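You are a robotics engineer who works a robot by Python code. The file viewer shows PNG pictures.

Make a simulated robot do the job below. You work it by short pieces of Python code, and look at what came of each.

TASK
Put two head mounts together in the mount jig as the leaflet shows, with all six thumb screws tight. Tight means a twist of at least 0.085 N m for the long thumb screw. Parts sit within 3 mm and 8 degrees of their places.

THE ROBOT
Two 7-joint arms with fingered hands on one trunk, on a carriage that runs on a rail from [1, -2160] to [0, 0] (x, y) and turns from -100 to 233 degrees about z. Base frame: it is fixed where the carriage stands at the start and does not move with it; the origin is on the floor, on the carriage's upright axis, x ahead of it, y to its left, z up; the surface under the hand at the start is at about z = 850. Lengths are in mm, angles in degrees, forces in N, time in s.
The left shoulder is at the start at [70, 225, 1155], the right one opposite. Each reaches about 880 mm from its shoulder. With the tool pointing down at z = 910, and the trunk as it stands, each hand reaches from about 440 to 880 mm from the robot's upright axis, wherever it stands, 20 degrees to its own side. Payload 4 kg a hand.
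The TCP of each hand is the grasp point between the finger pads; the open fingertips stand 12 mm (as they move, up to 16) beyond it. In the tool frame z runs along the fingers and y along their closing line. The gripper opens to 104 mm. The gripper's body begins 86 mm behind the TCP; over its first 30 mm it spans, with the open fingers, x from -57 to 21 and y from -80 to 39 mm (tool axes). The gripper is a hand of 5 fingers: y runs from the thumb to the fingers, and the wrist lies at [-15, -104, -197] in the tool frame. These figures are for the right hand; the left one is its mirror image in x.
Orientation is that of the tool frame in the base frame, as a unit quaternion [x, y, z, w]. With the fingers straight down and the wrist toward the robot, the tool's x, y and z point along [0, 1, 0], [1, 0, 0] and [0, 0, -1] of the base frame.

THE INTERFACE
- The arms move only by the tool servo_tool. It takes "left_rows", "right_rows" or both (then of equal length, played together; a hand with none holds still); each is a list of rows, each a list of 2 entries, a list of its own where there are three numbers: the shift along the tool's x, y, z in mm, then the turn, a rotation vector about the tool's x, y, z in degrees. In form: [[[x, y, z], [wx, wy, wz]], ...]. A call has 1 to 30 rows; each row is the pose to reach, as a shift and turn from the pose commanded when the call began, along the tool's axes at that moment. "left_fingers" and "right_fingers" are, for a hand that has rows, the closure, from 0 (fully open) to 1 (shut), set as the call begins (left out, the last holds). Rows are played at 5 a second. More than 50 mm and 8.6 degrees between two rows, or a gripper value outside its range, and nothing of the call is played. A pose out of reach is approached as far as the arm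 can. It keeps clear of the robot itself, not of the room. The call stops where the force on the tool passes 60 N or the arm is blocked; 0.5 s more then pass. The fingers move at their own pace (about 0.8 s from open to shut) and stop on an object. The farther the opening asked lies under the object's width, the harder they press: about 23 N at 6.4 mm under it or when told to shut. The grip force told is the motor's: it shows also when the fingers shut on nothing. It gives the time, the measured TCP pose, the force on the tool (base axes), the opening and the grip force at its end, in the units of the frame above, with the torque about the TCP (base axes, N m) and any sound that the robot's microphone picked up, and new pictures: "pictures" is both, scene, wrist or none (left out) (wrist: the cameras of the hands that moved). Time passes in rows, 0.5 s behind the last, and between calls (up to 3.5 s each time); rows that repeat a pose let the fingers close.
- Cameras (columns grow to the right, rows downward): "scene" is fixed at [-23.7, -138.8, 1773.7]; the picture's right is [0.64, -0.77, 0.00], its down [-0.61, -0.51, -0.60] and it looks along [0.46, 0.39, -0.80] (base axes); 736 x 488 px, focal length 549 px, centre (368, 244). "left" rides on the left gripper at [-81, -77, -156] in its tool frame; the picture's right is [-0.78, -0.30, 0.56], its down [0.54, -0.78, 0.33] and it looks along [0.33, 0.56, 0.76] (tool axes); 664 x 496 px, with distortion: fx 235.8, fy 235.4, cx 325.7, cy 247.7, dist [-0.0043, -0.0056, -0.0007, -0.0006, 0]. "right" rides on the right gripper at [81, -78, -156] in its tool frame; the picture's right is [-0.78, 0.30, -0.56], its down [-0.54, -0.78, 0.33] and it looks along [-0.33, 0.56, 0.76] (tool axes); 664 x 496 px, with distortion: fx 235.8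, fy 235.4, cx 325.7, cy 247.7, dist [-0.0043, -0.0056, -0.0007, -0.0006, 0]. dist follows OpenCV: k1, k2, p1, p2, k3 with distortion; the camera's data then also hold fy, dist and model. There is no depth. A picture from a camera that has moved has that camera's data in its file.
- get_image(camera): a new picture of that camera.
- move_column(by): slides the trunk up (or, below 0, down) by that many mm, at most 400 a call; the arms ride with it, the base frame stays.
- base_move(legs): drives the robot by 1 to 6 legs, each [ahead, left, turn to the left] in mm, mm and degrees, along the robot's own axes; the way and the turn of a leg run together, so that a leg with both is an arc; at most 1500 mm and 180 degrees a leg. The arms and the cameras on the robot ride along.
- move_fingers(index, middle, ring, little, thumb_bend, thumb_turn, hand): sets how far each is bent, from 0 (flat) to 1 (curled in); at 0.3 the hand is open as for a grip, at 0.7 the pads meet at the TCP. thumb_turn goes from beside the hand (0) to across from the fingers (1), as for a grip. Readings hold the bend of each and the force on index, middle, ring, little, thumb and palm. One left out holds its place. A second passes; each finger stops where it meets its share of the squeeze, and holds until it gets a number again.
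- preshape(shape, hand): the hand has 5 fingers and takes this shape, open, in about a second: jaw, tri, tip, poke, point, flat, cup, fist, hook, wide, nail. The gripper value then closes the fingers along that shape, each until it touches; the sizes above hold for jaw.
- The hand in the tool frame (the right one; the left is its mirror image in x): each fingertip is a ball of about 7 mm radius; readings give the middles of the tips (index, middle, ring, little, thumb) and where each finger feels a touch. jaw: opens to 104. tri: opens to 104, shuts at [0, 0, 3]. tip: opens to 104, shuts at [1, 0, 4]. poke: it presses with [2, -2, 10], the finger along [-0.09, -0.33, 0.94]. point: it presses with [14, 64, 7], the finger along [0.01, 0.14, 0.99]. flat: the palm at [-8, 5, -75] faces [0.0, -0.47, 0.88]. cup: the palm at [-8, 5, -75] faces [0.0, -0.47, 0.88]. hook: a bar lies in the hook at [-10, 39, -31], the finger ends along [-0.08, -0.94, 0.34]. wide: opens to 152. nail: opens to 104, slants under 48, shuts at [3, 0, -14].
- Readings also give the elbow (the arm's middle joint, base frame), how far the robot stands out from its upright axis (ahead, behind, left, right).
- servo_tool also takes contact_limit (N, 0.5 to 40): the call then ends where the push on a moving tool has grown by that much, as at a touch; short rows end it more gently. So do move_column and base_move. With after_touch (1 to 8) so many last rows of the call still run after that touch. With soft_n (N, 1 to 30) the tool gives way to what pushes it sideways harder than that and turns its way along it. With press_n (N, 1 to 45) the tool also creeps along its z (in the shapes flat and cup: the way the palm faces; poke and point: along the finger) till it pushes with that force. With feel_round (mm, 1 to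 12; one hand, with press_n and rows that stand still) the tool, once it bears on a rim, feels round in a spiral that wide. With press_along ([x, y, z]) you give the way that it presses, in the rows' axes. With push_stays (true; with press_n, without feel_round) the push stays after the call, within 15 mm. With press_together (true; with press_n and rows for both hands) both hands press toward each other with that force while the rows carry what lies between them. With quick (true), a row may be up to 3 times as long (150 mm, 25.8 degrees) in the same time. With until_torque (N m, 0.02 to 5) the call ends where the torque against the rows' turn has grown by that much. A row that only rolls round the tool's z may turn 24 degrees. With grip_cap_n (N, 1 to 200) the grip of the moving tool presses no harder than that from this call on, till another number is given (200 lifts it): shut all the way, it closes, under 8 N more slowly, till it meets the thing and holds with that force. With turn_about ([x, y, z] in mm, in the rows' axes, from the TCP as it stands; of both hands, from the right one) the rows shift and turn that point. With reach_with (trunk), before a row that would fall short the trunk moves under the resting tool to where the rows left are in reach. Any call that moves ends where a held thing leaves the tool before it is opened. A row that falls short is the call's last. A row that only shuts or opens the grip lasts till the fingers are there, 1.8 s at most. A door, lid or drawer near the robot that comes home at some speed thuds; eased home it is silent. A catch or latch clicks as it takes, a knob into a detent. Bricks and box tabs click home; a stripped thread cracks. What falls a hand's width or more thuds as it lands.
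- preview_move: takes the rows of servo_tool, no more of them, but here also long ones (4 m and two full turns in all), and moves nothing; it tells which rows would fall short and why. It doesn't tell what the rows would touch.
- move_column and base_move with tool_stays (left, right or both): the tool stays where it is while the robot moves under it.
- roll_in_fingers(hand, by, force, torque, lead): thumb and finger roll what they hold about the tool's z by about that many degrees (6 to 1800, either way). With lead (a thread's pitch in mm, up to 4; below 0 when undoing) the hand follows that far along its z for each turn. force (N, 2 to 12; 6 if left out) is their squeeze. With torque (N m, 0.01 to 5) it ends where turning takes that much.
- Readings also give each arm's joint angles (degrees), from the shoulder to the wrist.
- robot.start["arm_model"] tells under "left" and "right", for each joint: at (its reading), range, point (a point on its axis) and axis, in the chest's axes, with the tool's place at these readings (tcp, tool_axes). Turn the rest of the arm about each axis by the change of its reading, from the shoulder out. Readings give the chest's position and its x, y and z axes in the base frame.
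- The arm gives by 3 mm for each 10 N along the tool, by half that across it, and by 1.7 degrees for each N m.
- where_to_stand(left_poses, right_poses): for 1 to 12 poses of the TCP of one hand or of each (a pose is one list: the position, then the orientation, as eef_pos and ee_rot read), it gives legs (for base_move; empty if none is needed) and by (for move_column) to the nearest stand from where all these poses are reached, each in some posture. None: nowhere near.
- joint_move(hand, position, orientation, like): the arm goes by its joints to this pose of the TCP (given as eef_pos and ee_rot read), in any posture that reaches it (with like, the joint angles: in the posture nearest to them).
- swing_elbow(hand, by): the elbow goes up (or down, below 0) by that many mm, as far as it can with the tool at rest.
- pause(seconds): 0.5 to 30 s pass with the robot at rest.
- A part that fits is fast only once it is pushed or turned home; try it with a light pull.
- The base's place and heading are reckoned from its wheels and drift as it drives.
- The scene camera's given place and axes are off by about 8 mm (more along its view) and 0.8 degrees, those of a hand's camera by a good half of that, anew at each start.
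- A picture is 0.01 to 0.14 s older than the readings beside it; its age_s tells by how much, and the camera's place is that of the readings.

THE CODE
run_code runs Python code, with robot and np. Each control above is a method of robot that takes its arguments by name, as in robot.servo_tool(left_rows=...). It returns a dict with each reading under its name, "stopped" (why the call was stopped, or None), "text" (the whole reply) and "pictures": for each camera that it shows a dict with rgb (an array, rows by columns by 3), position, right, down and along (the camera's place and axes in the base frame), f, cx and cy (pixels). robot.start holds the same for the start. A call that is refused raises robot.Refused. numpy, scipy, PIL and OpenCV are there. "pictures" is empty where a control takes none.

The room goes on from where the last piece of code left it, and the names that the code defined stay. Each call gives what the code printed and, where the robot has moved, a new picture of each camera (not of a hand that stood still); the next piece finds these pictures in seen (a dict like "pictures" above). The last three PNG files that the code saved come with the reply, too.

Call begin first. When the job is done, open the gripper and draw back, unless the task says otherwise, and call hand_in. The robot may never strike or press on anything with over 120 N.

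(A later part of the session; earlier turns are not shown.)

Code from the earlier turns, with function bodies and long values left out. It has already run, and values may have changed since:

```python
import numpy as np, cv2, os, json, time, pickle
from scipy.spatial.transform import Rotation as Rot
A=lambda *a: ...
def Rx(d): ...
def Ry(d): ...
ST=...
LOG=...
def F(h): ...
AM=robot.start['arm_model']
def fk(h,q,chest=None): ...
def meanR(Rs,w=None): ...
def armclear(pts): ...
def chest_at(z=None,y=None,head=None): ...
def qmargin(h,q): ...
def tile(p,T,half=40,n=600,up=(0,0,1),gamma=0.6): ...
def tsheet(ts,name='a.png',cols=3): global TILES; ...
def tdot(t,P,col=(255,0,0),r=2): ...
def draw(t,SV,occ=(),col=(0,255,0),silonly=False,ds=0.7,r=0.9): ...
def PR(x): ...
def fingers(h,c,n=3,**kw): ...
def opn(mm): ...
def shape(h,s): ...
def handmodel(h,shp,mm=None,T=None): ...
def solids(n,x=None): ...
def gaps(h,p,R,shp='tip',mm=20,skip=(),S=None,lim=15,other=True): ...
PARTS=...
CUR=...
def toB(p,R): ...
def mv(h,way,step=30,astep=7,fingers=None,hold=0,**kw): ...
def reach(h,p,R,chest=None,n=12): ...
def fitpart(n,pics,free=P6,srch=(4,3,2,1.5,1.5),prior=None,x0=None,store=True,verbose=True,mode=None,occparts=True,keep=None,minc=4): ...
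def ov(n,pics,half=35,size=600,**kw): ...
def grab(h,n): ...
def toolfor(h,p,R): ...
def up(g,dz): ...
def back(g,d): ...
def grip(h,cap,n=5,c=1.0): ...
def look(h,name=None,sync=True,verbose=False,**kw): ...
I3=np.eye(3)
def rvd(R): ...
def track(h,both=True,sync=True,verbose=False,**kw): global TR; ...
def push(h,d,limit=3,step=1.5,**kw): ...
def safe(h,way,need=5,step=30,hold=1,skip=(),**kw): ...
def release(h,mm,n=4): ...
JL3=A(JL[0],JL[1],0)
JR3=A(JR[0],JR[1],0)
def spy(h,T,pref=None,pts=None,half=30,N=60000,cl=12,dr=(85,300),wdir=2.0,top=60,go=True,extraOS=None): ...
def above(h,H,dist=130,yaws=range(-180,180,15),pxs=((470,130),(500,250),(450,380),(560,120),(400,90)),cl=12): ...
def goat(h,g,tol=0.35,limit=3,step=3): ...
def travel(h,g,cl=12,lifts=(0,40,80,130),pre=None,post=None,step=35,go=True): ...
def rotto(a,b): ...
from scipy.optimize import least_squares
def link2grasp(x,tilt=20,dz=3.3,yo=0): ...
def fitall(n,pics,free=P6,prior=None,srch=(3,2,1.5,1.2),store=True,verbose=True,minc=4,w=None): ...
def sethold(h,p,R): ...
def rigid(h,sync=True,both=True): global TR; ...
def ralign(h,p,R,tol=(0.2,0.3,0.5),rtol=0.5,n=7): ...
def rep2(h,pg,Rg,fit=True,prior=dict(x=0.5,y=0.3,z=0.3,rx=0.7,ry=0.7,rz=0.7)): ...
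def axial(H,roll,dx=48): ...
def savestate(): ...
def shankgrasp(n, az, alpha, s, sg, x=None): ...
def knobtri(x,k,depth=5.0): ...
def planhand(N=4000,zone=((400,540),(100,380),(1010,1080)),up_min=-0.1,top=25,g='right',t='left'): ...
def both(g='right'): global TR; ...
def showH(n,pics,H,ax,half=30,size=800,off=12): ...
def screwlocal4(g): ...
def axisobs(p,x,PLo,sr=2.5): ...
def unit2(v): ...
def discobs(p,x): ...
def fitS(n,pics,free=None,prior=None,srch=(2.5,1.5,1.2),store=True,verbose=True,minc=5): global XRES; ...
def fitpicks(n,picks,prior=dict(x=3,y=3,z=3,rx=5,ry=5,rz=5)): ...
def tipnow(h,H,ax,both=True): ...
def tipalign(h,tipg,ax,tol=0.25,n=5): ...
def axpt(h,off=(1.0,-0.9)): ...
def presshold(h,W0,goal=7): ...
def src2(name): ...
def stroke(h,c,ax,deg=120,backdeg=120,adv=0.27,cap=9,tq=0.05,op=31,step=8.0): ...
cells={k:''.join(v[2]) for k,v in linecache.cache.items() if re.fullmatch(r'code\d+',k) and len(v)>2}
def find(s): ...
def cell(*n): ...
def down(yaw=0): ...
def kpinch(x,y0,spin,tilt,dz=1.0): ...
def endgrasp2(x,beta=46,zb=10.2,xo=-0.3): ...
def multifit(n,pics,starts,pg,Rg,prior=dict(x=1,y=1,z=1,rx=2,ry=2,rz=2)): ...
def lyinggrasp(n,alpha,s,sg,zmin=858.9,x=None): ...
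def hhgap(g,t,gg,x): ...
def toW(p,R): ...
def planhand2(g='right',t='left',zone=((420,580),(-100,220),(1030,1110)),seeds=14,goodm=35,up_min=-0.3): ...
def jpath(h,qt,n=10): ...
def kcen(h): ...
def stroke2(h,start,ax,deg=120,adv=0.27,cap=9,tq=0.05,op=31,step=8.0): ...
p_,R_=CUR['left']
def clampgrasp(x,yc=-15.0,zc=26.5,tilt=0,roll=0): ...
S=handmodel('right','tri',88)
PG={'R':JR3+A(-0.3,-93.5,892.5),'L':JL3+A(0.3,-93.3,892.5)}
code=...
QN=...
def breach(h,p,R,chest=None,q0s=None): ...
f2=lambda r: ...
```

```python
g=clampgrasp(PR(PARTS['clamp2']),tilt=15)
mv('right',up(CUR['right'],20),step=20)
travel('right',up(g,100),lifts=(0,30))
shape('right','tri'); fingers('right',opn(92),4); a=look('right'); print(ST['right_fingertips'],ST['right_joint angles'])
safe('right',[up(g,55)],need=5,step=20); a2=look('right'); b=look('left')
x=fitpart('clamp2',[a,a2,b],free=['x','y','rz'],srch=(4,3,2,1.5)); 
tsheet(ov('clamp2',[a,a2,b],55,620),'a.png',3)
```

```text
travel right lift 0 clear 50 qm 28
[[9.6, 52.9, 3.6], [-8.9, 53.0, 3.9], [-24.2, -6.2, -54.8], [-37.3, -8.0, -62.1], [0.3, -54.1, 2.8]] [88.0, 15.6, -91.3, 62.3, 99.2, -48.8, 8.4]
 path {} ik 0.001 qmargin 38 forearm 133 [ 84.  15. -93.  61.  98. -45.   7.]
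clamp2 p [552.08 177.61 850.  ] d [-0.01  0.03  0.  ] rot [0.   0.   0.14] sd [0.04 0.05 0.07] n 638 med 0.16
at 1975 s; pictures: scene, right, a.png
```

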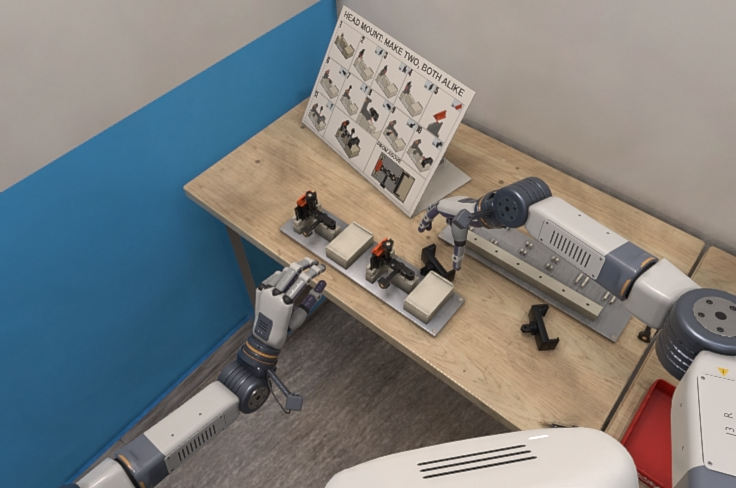

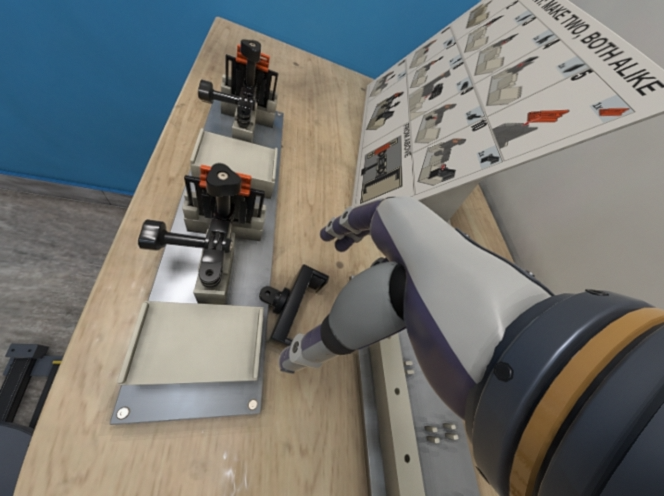

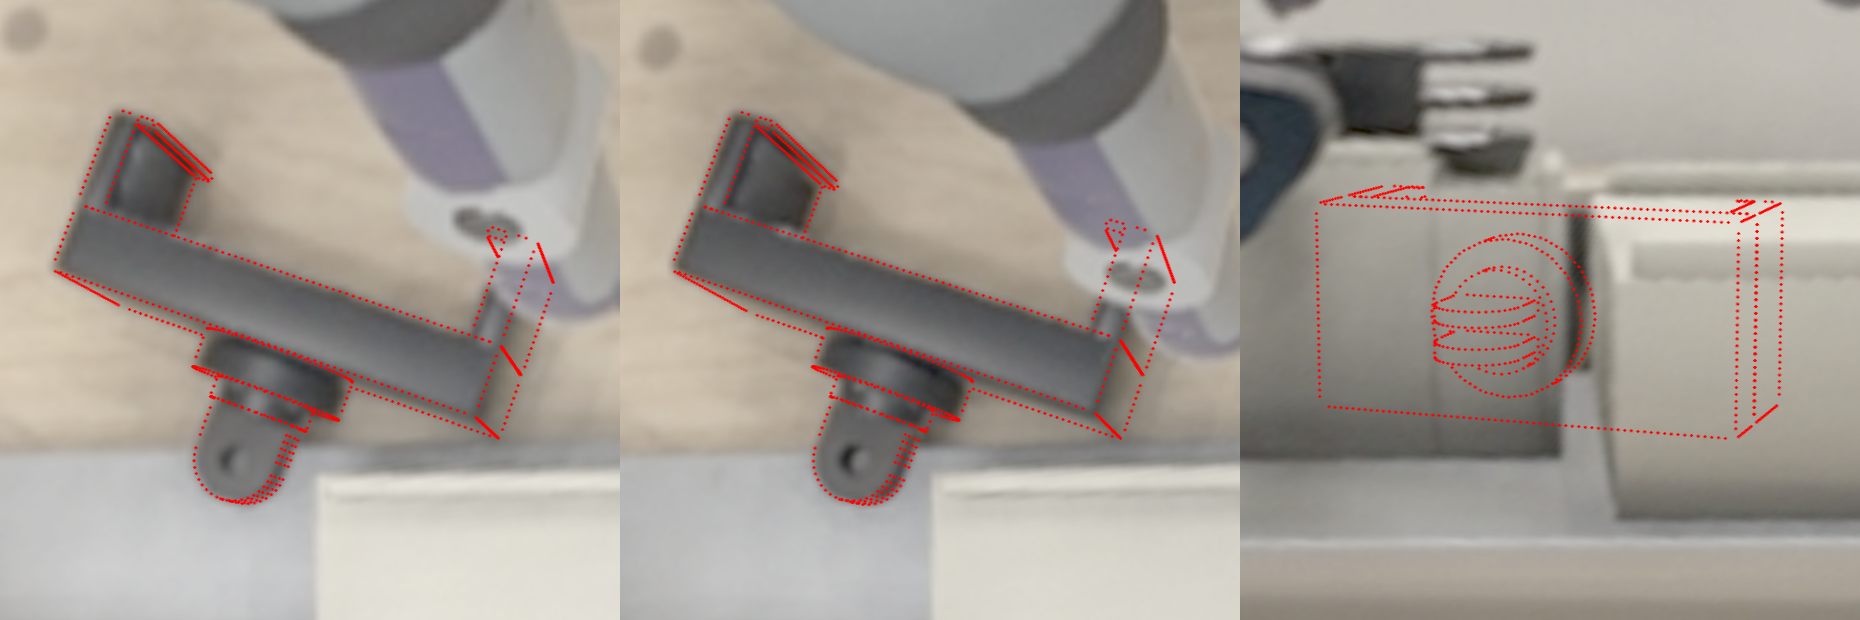

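```python
from PIL import Image
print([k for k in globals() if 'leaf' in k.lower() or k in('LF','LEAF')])
import os; print(sorted(os.listdir('/workdir/pics'))[:10], len(os.listdir('/workdir/pics')))
find('leaflet'); find('planeview')
im=Image.fromarray(a2['rgb']).crop((350,20,600,210)).resize((1500,1140),Image.LANCZOS); im.save('a.png')
```

```text
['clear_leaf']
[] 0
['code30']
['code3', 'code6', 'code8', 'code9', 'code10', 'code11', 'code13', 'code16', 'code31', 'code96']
at 1975 s; pictures: a.png
```

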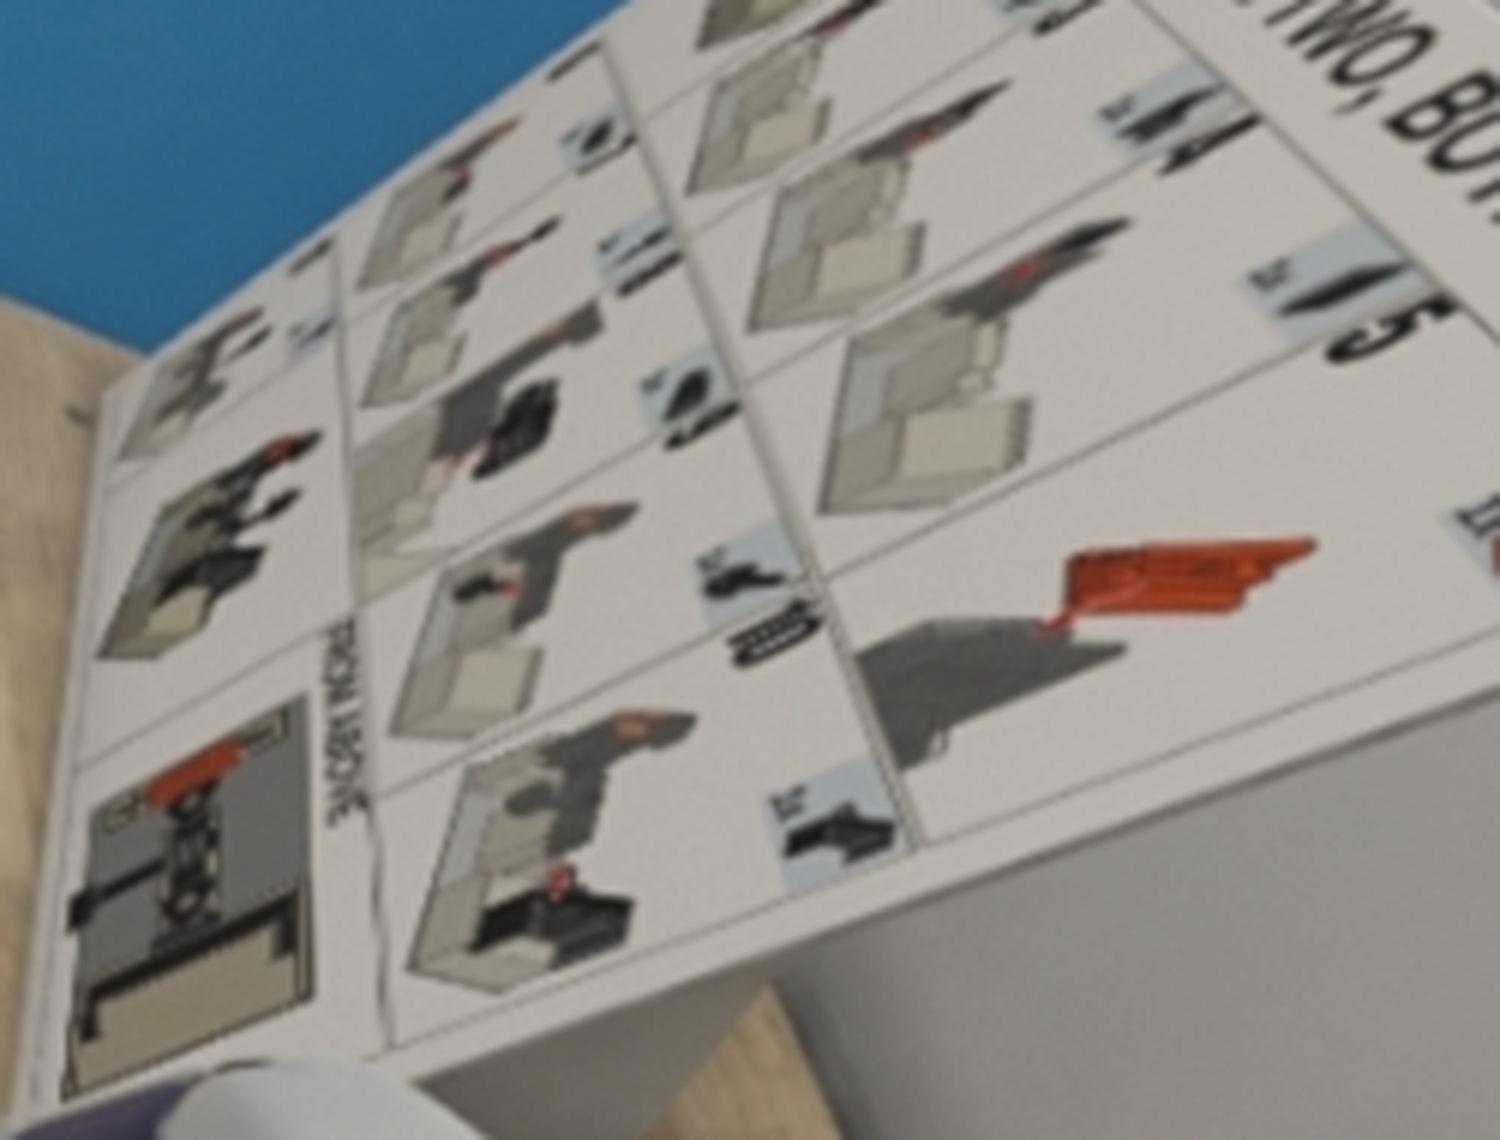

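```python
g=clampgrasp(PR(PARTS['clamp2']),tilt=15,yc=-14.5,zc=26); print(gaps('right',*g,mm=90,lim=25))
fingers('right',opn(89),2)
safe('right',[up(g,22)],need=3,step=15); look('right')
goat('right',g,tol=0.6,limit=3,step=4); print(ST['right_finger forces'])
grip('right',10,n=8); print(ST['right_fingertips'],ST['right_touch'])
e=look('right'); fitpart('clamp2',[e],free=['x','y','rz'],srch=(3,2,1.5),prior=dict(x=1,y=1,rz=2)); grab('right','clamp2')
r=mv('right',up(CUR['right'],20),step=5,contact_limit=4.,hold=1); print(F('right'),ST['right_finger forces'])
p,R=rigid('right',both=False); x=fitpart('clamp2',TR,prior=dict(x=0.7,y=0.7,z=0.7,rx=2,ry=2,rz=2),srch=(3,2,1.5),store=False)
tsheet(ov('clamp2',TR,55,800),'a.png',1)
```

```text
{'room': (16.4, [0, -53, 3]), 'static': (7.8, [0, -53, 3]), 'clamp2': (6.1, [0, 52, 4])}
 path {'static': (10.6, [0, -51, 2], [566, 172, 899]), 'clamp2': (6.5, [-9, 50, 4], [566, 172, 899])} ik 0.001 qmargin 37 forearm 136 [ 82.  14. -95.  59.  99. -42.   5.]
  at goal err (tool axes) [0.02 0.53 0.31] rot [ 0.23  0.14 -0.07] F [-0.6 -0.2 -0.2]
[0.0, 0.0, 0.0, 0.0, 0.1, 0.0]
grip right open 76.8 force 10.1 [3.7, 5.5, 0.0, 0.0, 9.0, 0.0] tips [8.7, 46.0, 5.3] [1.0, -44.4, 2.9] F [-0.3  0.1  0.3]
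[[8.7, 46.0, 5.3], [-8.4, 45.0, 3.9], [-25.5, -4.5, -65.0], [-37.2, -5.9, -70.0], [1.0, -44.4, 2.9]] [[9.0, 41.0, 5.2], [-9.3, 40.7, 3.8], None, None, [1.3, -37.6, 3.3]]
clamp2 p [552.17 179.03 850.  ] d [0.09 1.42 0.  ] rot [ 0.    0.   -0.41] sd [0.05 0.07 0.09] n 231 med 0.24
[-0.2  0.6 -0.6] [3.6, 5.4, 0.0, 0.0, 9.1, 0.1]
clamp2 p [553.07 178.55 869.84] d [ 0.97 -0.26  0.12] rot [-0.37 -2.17  0.12] sd [0.11 0.17 0.36 0.21 0.15 0.07] n 257 med 0.18
at 1983 s; pictures: scene, right, a.png
```

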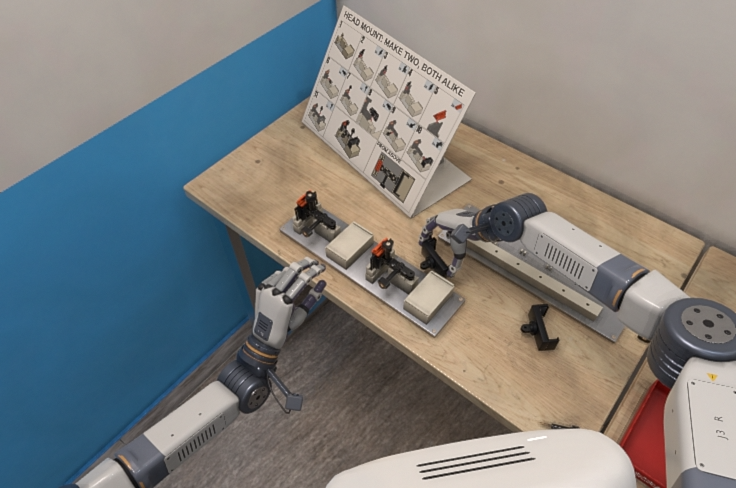

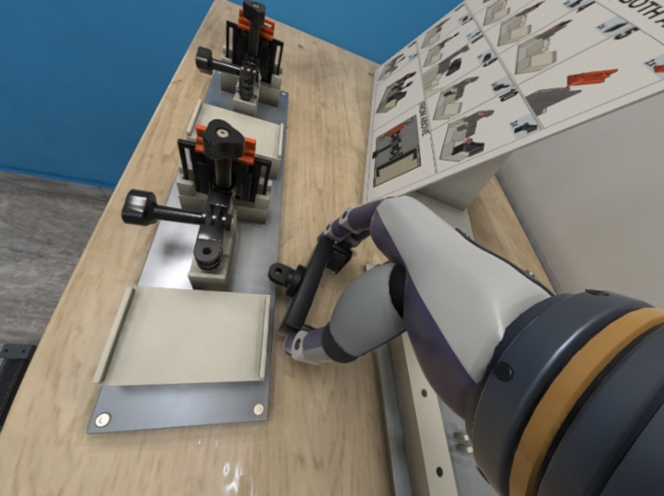

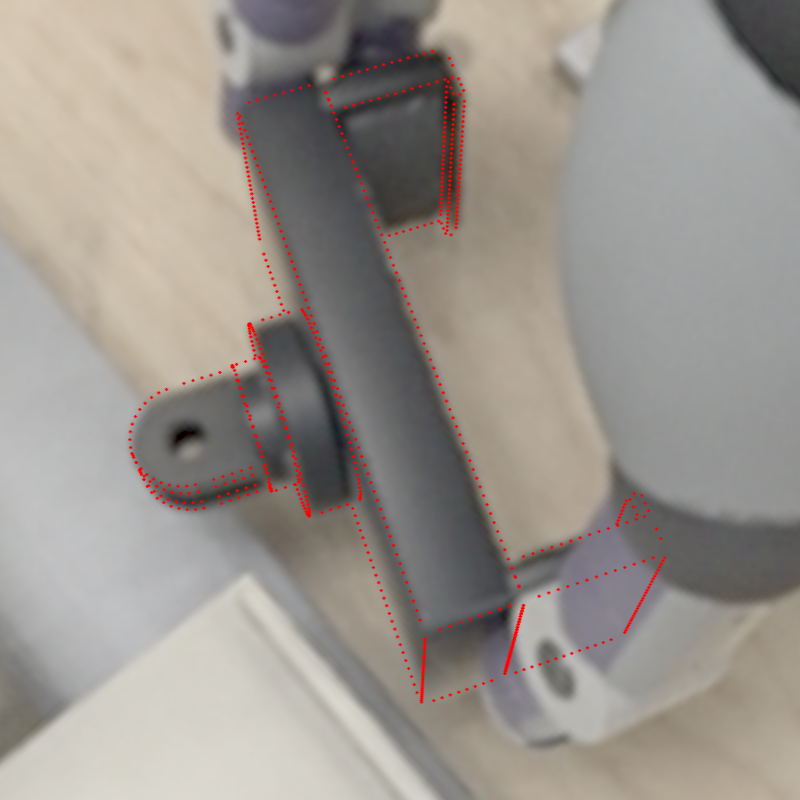

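```python
sethold('right',*PR(x))
p3,R3=PR(PARTS['link3']); H3=JR3+A(-0.4,-73.3,919.2)
pg=A(H3[0],H3[1]-19.75,892.5); PG['R']=pg
gt=toolfor('right',pg+A(0,-18,10),I3)
mid=(A(540,150,985),meanR([CUR['right'][1],gt[1]]))
safe('right',[up(CUR['right'],50),mid,up(gt,30),gt],need=3,step=20,astep=6); print(ST['right_joint angles'],ST['right_finger forces'])
T=JR3+A(0,-80,912)
shape('left','fist')
a=spy('left',T,[(-1,-0.05,0.08)],pts=[T+A(0,0,4),T+A(0,-8,4)],N=60000,half=35,dr=(100,260),wdir=6)
p,R=track('right',verbose=True,prior=dict(x=1,y=1,z=1,rx=3,ry=2,rz=2)); print(p-pg,rvd(R))
tsheet([draw(t,solids('link3'),col=(0,255,0),ds=1.5) for t in ov('clamp2',TR,50,800,T=T+A(0,-15,5))],'a.png',2)
```

```text
path {'static': (5.3, [-22, -37, 21], [483, 129, 929]), 'link3': (3.9, [36, 1, 23], [483, 129, 929])} ik 0.001 qmargin 33 forearm 129 [  98.   10. -112.   96.   54.  -75.  133.]
[95.9, 10.2, -110.3, 96.1, 52.4, -76.4, 132.2] [4.0, 4.9, 0.1, 0.1, 8.8, 0.0]
 spy left dir [-1.   -0.01 -0.  ] dist 147 res 2.56 clear 31 q [ 26.  33. -43.  81.  38.  51.   2.]
  err 0.5 nloc (4, 14) [0.43 0.25 0.11]
clamp2 p [484.74 143.03 901.93] d [-0.14 -1.08 -0.57] rot [-0.89  0.82  0.36] sd [0.07 0.04 0.02 0.08 0.06 0.08] n 419 med 0.32
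[  0.13 -19.23   9.43] [-0.89  0.76  0.47]
at 1990 s; pictures: scene, right, left, a.png
```

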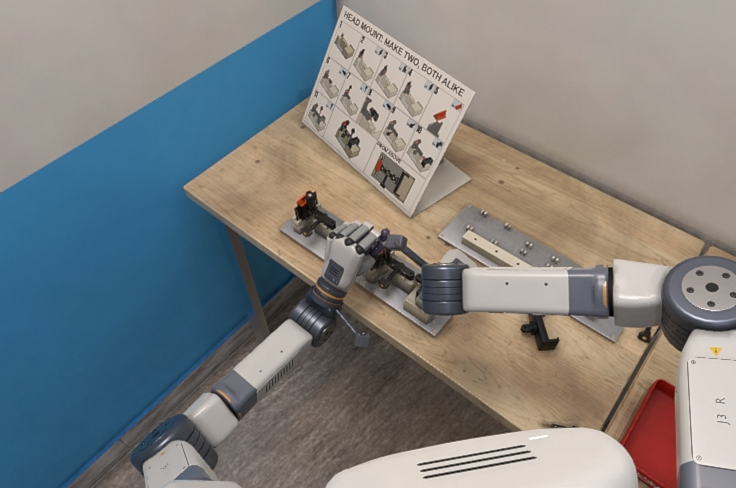

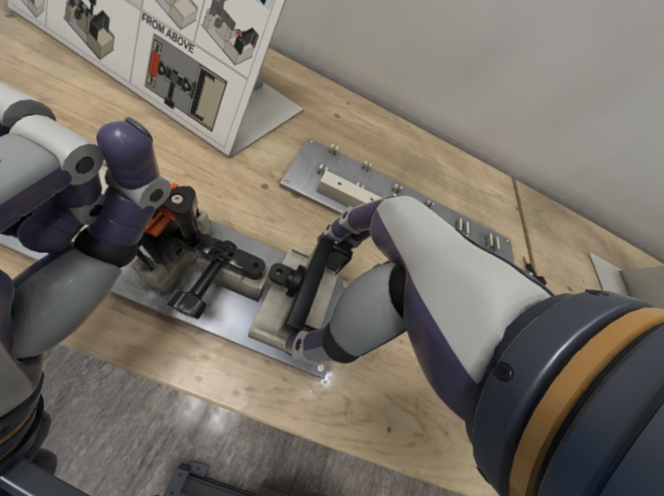

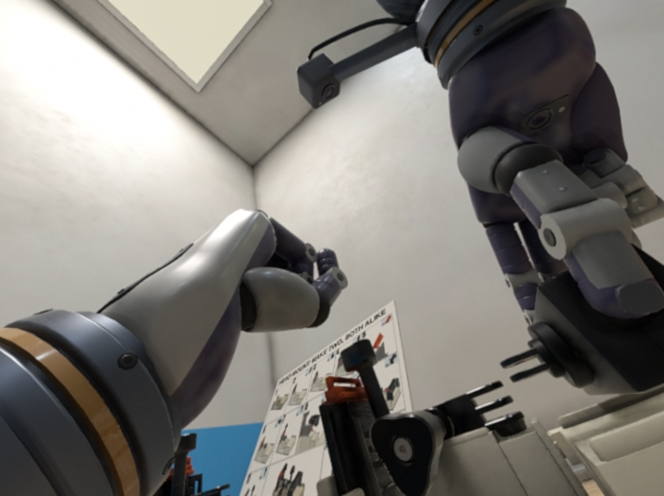

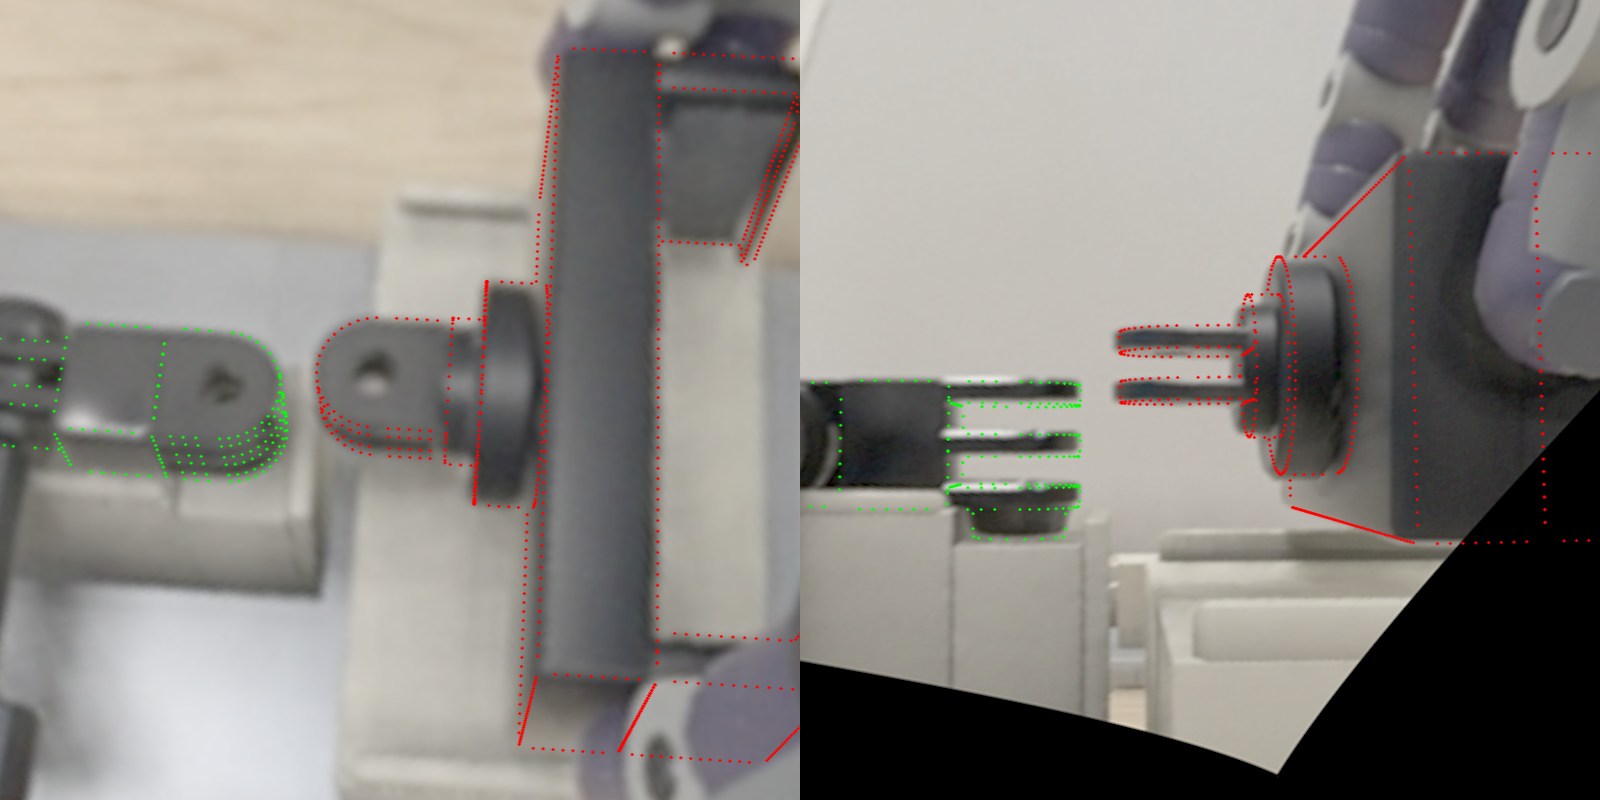

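```python
x=fitpart('clamp2',TR[:1],prior=dict(x=0.7,y=0.7,z=0.2,rx=0.5,ry=0.4,rz=1),srch=(2,1.5),store=True); sethold('right',*PR(x)); print(PR(x)[0]-pg,rvd(PR(x)[1]))
ralign('right',pg+A(0,-18,6),I3,tol=(0.3,0.7,0.8),rtol=0.4,n=4)
push('right',(0,0,-7.5),limit=2.5,step=1.0); q,Q=rep2('right',pg,I3)
print(ST['right_finger forces'])
tsheet([draw(t,solids('link3'),col=(0,255,0),ds=1.5) for t in ov('clamp2',TR,45,800,T=T+A(0,-12,3))],'a.png',2)
```

```text
clamp2 p [484.8  143.35 902.  ] d [0.06 0.32 0.07] rot [ 0.53 -0.47 -0.11] sd [0.12 0.08 0.18 0.17 0.17 0.08] n 260 med 0.26
[  0.19 -18.92   9.5 ] [-0.36  0.29  0.36]
 ralign 2 err [-0.28  0.06 -0.31] rot [0.03 0.08 0.17]
 push moved [ 0.48  0.33 -5.08] F [-0.4  0.3  1.8] T [-0.05 -0.02  0.02] stop None open 77.3
 rigid [  0.38 -18.11   0.45] [-0.04 -0.16 -0.13] F [-0.4  0.3  1.8] cmd-act [-0.06  0.05 -1.64]
 fit   [  0.4  -18.24   0.26] [-1.08 -0.15 -0.12] 608 0.35
[4.1, 4.9, 0.1, 0.0, 8.8, 0.0]
at 1993 s; pictures: scene, right, a.png
```

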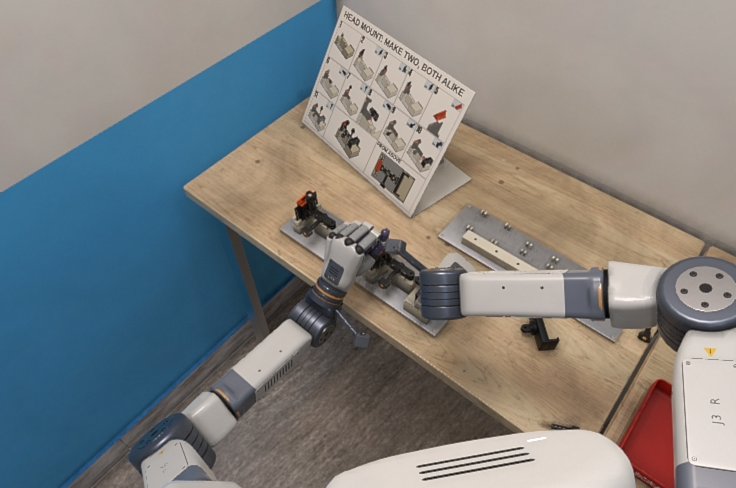

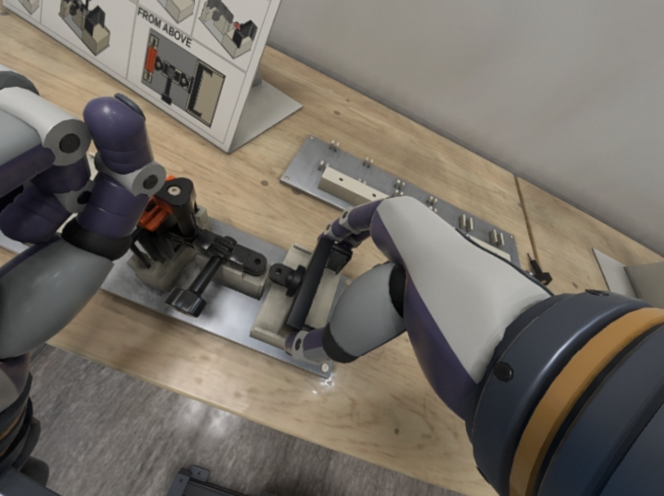

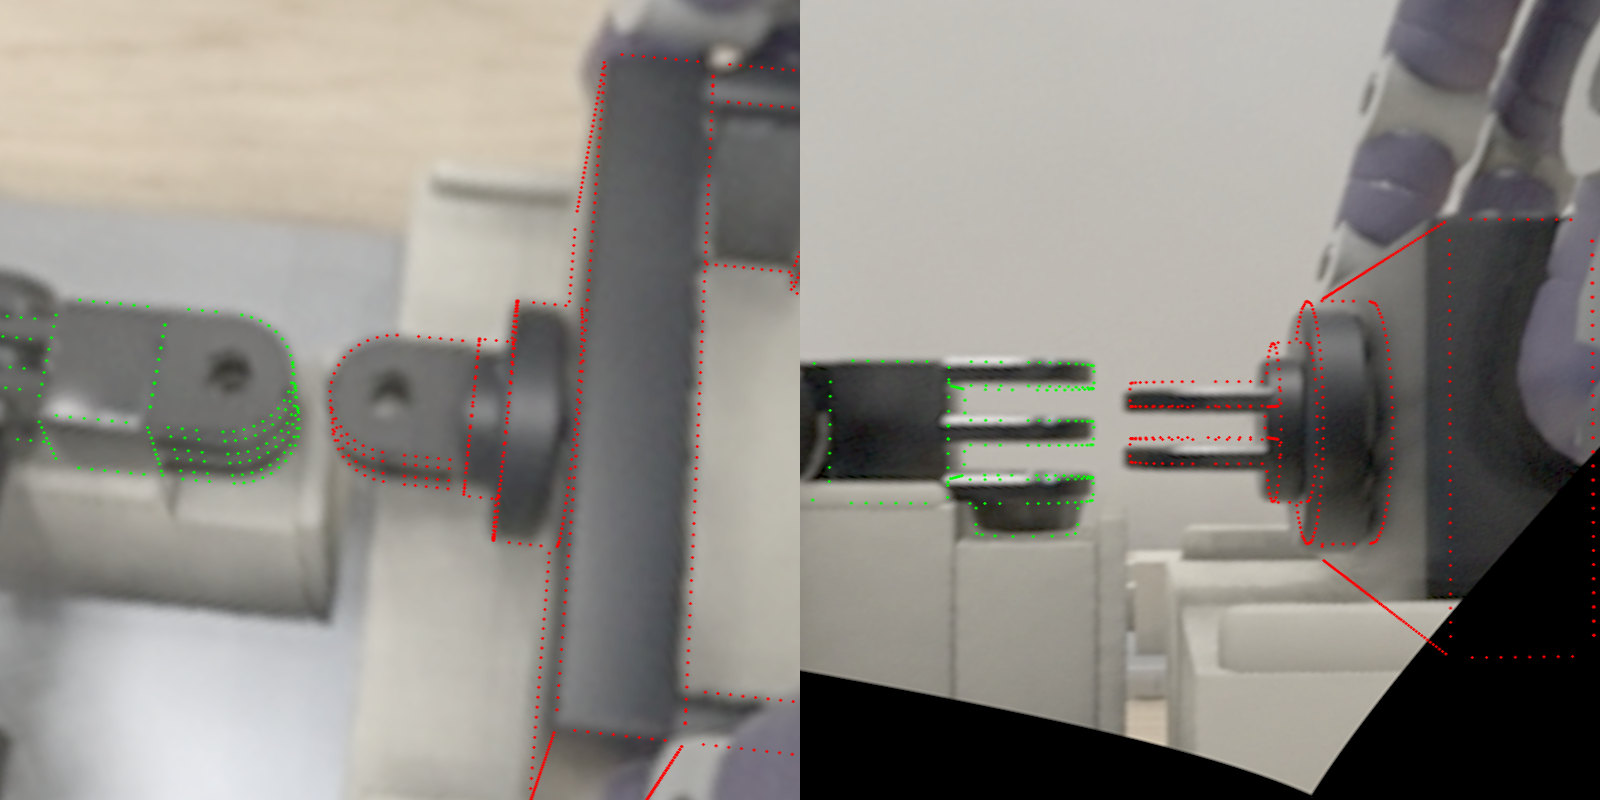

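```python
mv('right',CUR['right'][0]+A(-0.2,0,0.8),hold=1); print(F('right'))
push('right',(0,8,0),limit=3,step=1.2); rep2('right',pg,I3)
t1=[draw(t,solids('link3'),col=(0,255,0),ds=1.5) for t in ov('clamp2',TR,35,620,T=T+A(0,-6,3))][1:]
if not ST['stopped']:
    push('right',(0,8.5,0),limit=3,step=1.2); rep2('right',pg,I3)
tsheet(t1+[draw(t,solids('link3'),col=(0,255,0),ds=1.5) for t in ov('clamp2',TR,35,620,T=T+A(0,-6,3))],'a.png',3)
```

```text
[0.3 0.3 0.6]
 push moved [0.71 7.74 1.07] F [ 0.4 -0.5  0.3] T [-0.03 -0.02  0.03] stop None open 77.4
 rigid [  0.15 -11.23   0.71] [ 0.28  0.1  -0.14] F [ 0.4 -0.5  0.3] cmd-act [-0.16  1.32 -1.03]
 fit   [  0.16 -11.25   0.59] [-0.9   0.15  0.26] 599 0.31
 push moved [1.11 8.44 1.58] F [-0.7 -0.3  1.3] T [-0.02 -0.06  0.01] stop None open 77.4
 rigid [ 0.35 -2.13  0.77] [ 0.28  0.04 -0.1 ] F [-0.7 -0.3  1.3] cmd-act [-0.34  0.72 -1.09]
 fit   [ 0.49 -2.25  0.65] [-1.12 -0.16 -0.27] 498 0.32
at 1998 s; pictures: scene, right, a.png
```

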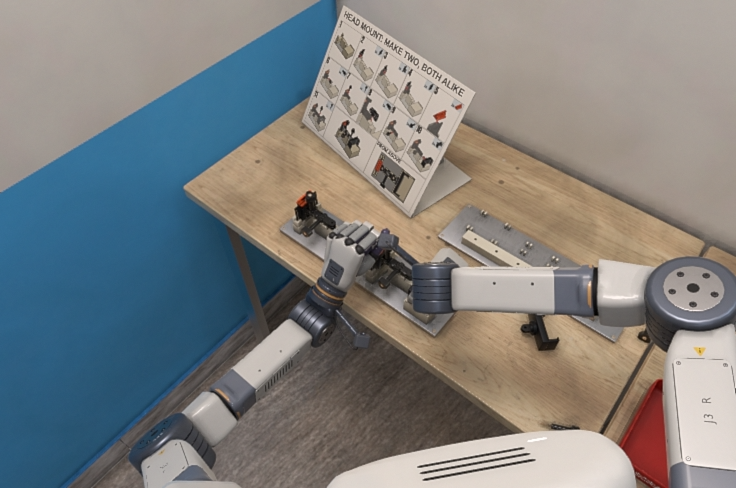

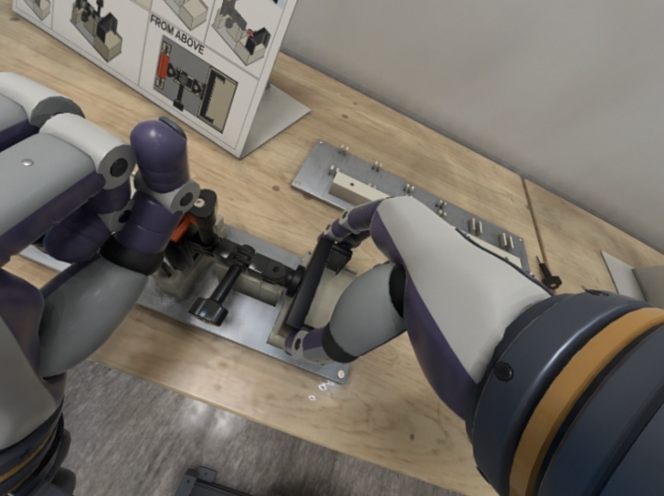

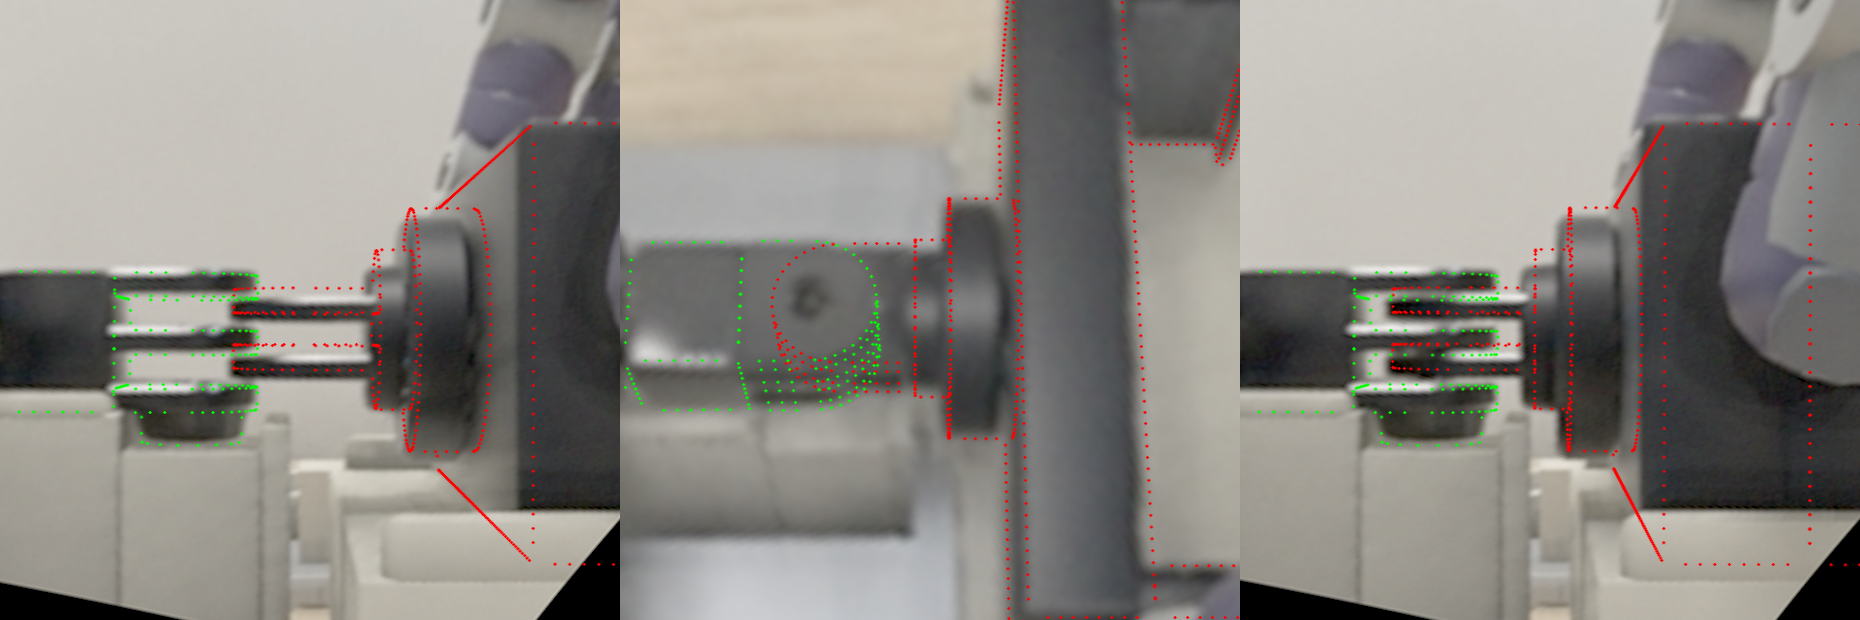

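```python
push('right',(-0.2,3.8,0),limit=2.5,step=0.6); q,Q=rep2('right',pg,I3)
x=fitall('link3',TR[1:],free=['y','z'],prior=dict(y=0.5,z=0.5),store=False)
tsheet([draw(t,solids('link3'),col=(0,255,0),ds=1.5) for t in ov('clamp2',TR,30,800,T=T+A(0,0,3))],'a.png',2)
```

```text
push moved [0.89 2.45 1.18] F [-0.1 -1.7 -0.3] T [-0.03 -0.05  0.05] stop None open 77.3
 rigid [0.22 0.69 0.69] [ 0.26  0.03 -0.16] F [-0.1 -1.7 -0.3] cmd-act [-0.39  1.69 -1.01]
 fit   [-0.26  0.73  0.22] [-0.22  1.2  -0.21] 572 0.35
link3 p [484.49 196.56 911.97] d [ 0.   -0.04  0.5 ] rot [0. 0. 0.] sd [0.06 0.03] n 133 med 0.45
at 1999 s; pictures: scene, a.png
```

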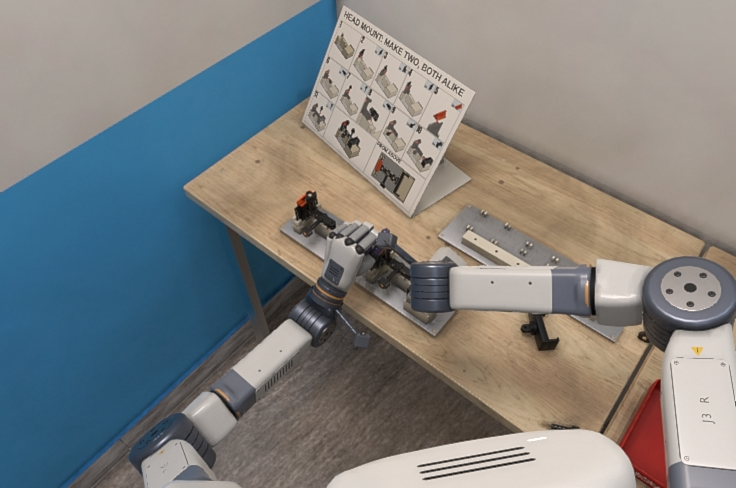

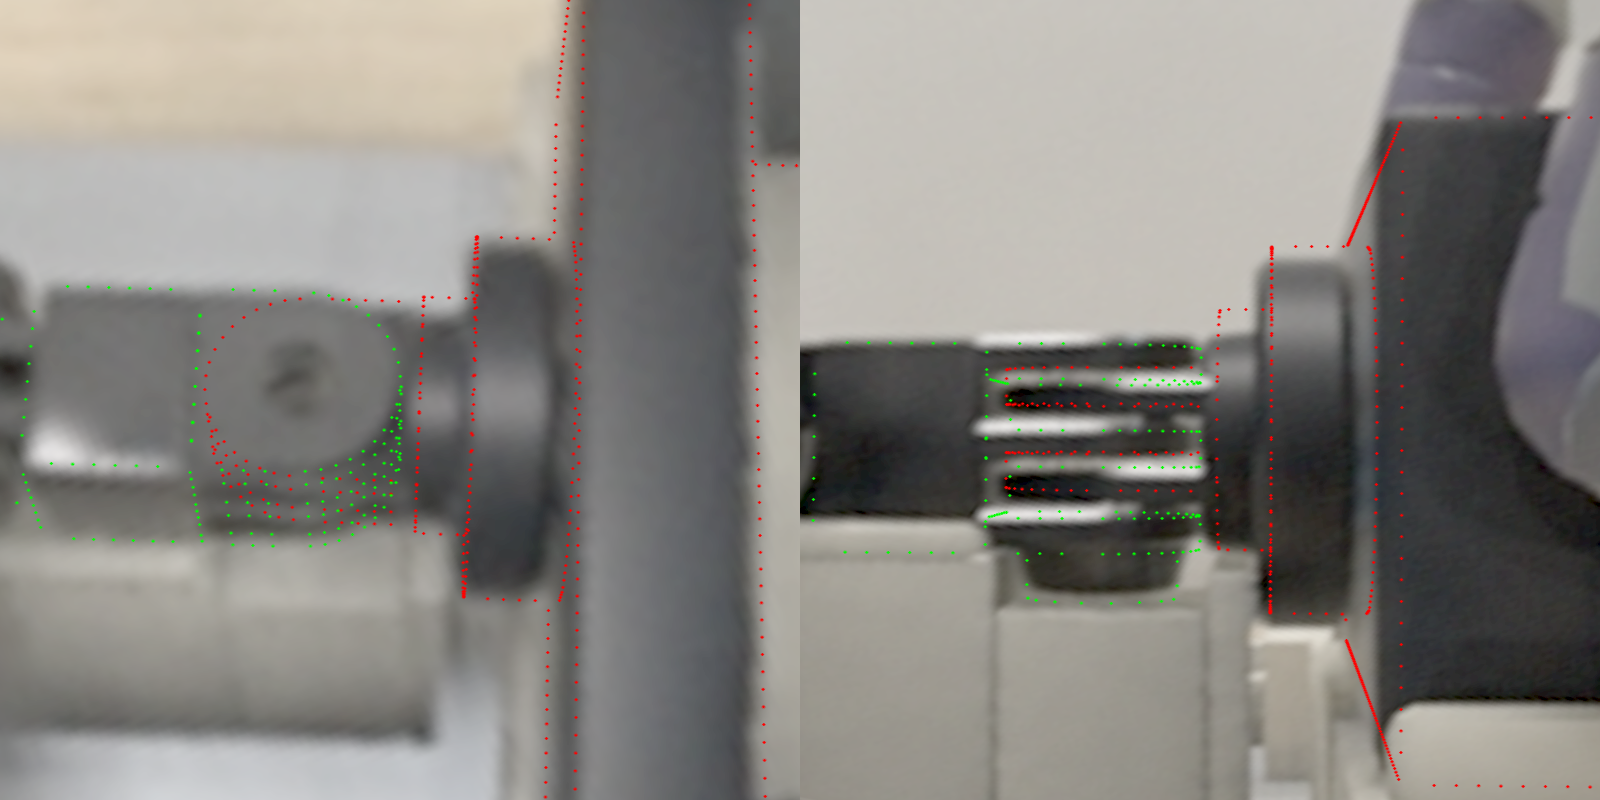

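```python
mv('right',CUR['right'][0]+A(0,-1.6,0),hold=2); q,Q=rep2('right',pg,I3); sethold('right',A(q[0],q[1],892.5),I3)
fingers('right',opn(82),3); release('right',92,3)
mv('right',back(CUR['right'],20),step=5); mv('right',back(CUR['right'],25),step=15,hold=1)
a=look('right'); b=look('left',sync=False)
fitpart('clamp2',[a],free=['x','y','rz'],srch=(2,1.5),prior=dict(x=1,y=1,rz=1)); p,R=PR(PARTS['clamp2']); print(p-JR3,rvd(R),p+R@A(0,19.75,0)-JR3)
safe('left',[CUR['left'][0]+A(-70,40,10)],need=8,step=20)
shape('right','tip'); fingers('right',opn(18))
c=above('right',H3,dist=140)
t=tile(c,H3,14,620,gamma=0.5); th=np.linspace(0,6.28,30); tdot(t,H3+np.c_[2.7*np.cos(th),2.7*np.sin(th),0*th],(0,255,0),1)
tsheet([tile(b,T,35,620),t,tile(c,H3+A(0,-10,0),55,620,gamma=0.5)],'a.png',3)
```

```text
rigid [0.15 0.82 0.57] [ 0.32  0.01 -0.14] F [0.8 0.  0. ] cmd-act [-0.31 -0.01 -0.88]
 fit   [-0.36  0.82  0.21] [ 0.    1.18 -0.05] 567 0.35
clamp2 p [484.91 163.29 892.5 ] d [0.66 0.21 0.  ] rot [ 0.    0.   -0.45] sd [0.07 0.04 0.08] n 350 med 0.30
[ -0.1  -92.02 892.5 ] [ 0.    0.   -0.45] [  0.06 -72.27 892.5 ]
 path {} ik 0.000 qmargin 54 forearm 96 [ 19.  45. -38.  90.  42.  53.   4.]
 above: ang 33 cam-H [ -0.32  -3.23 140.23] clear 33
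at 2012 s; pictures: scene, right, left, a.png
```

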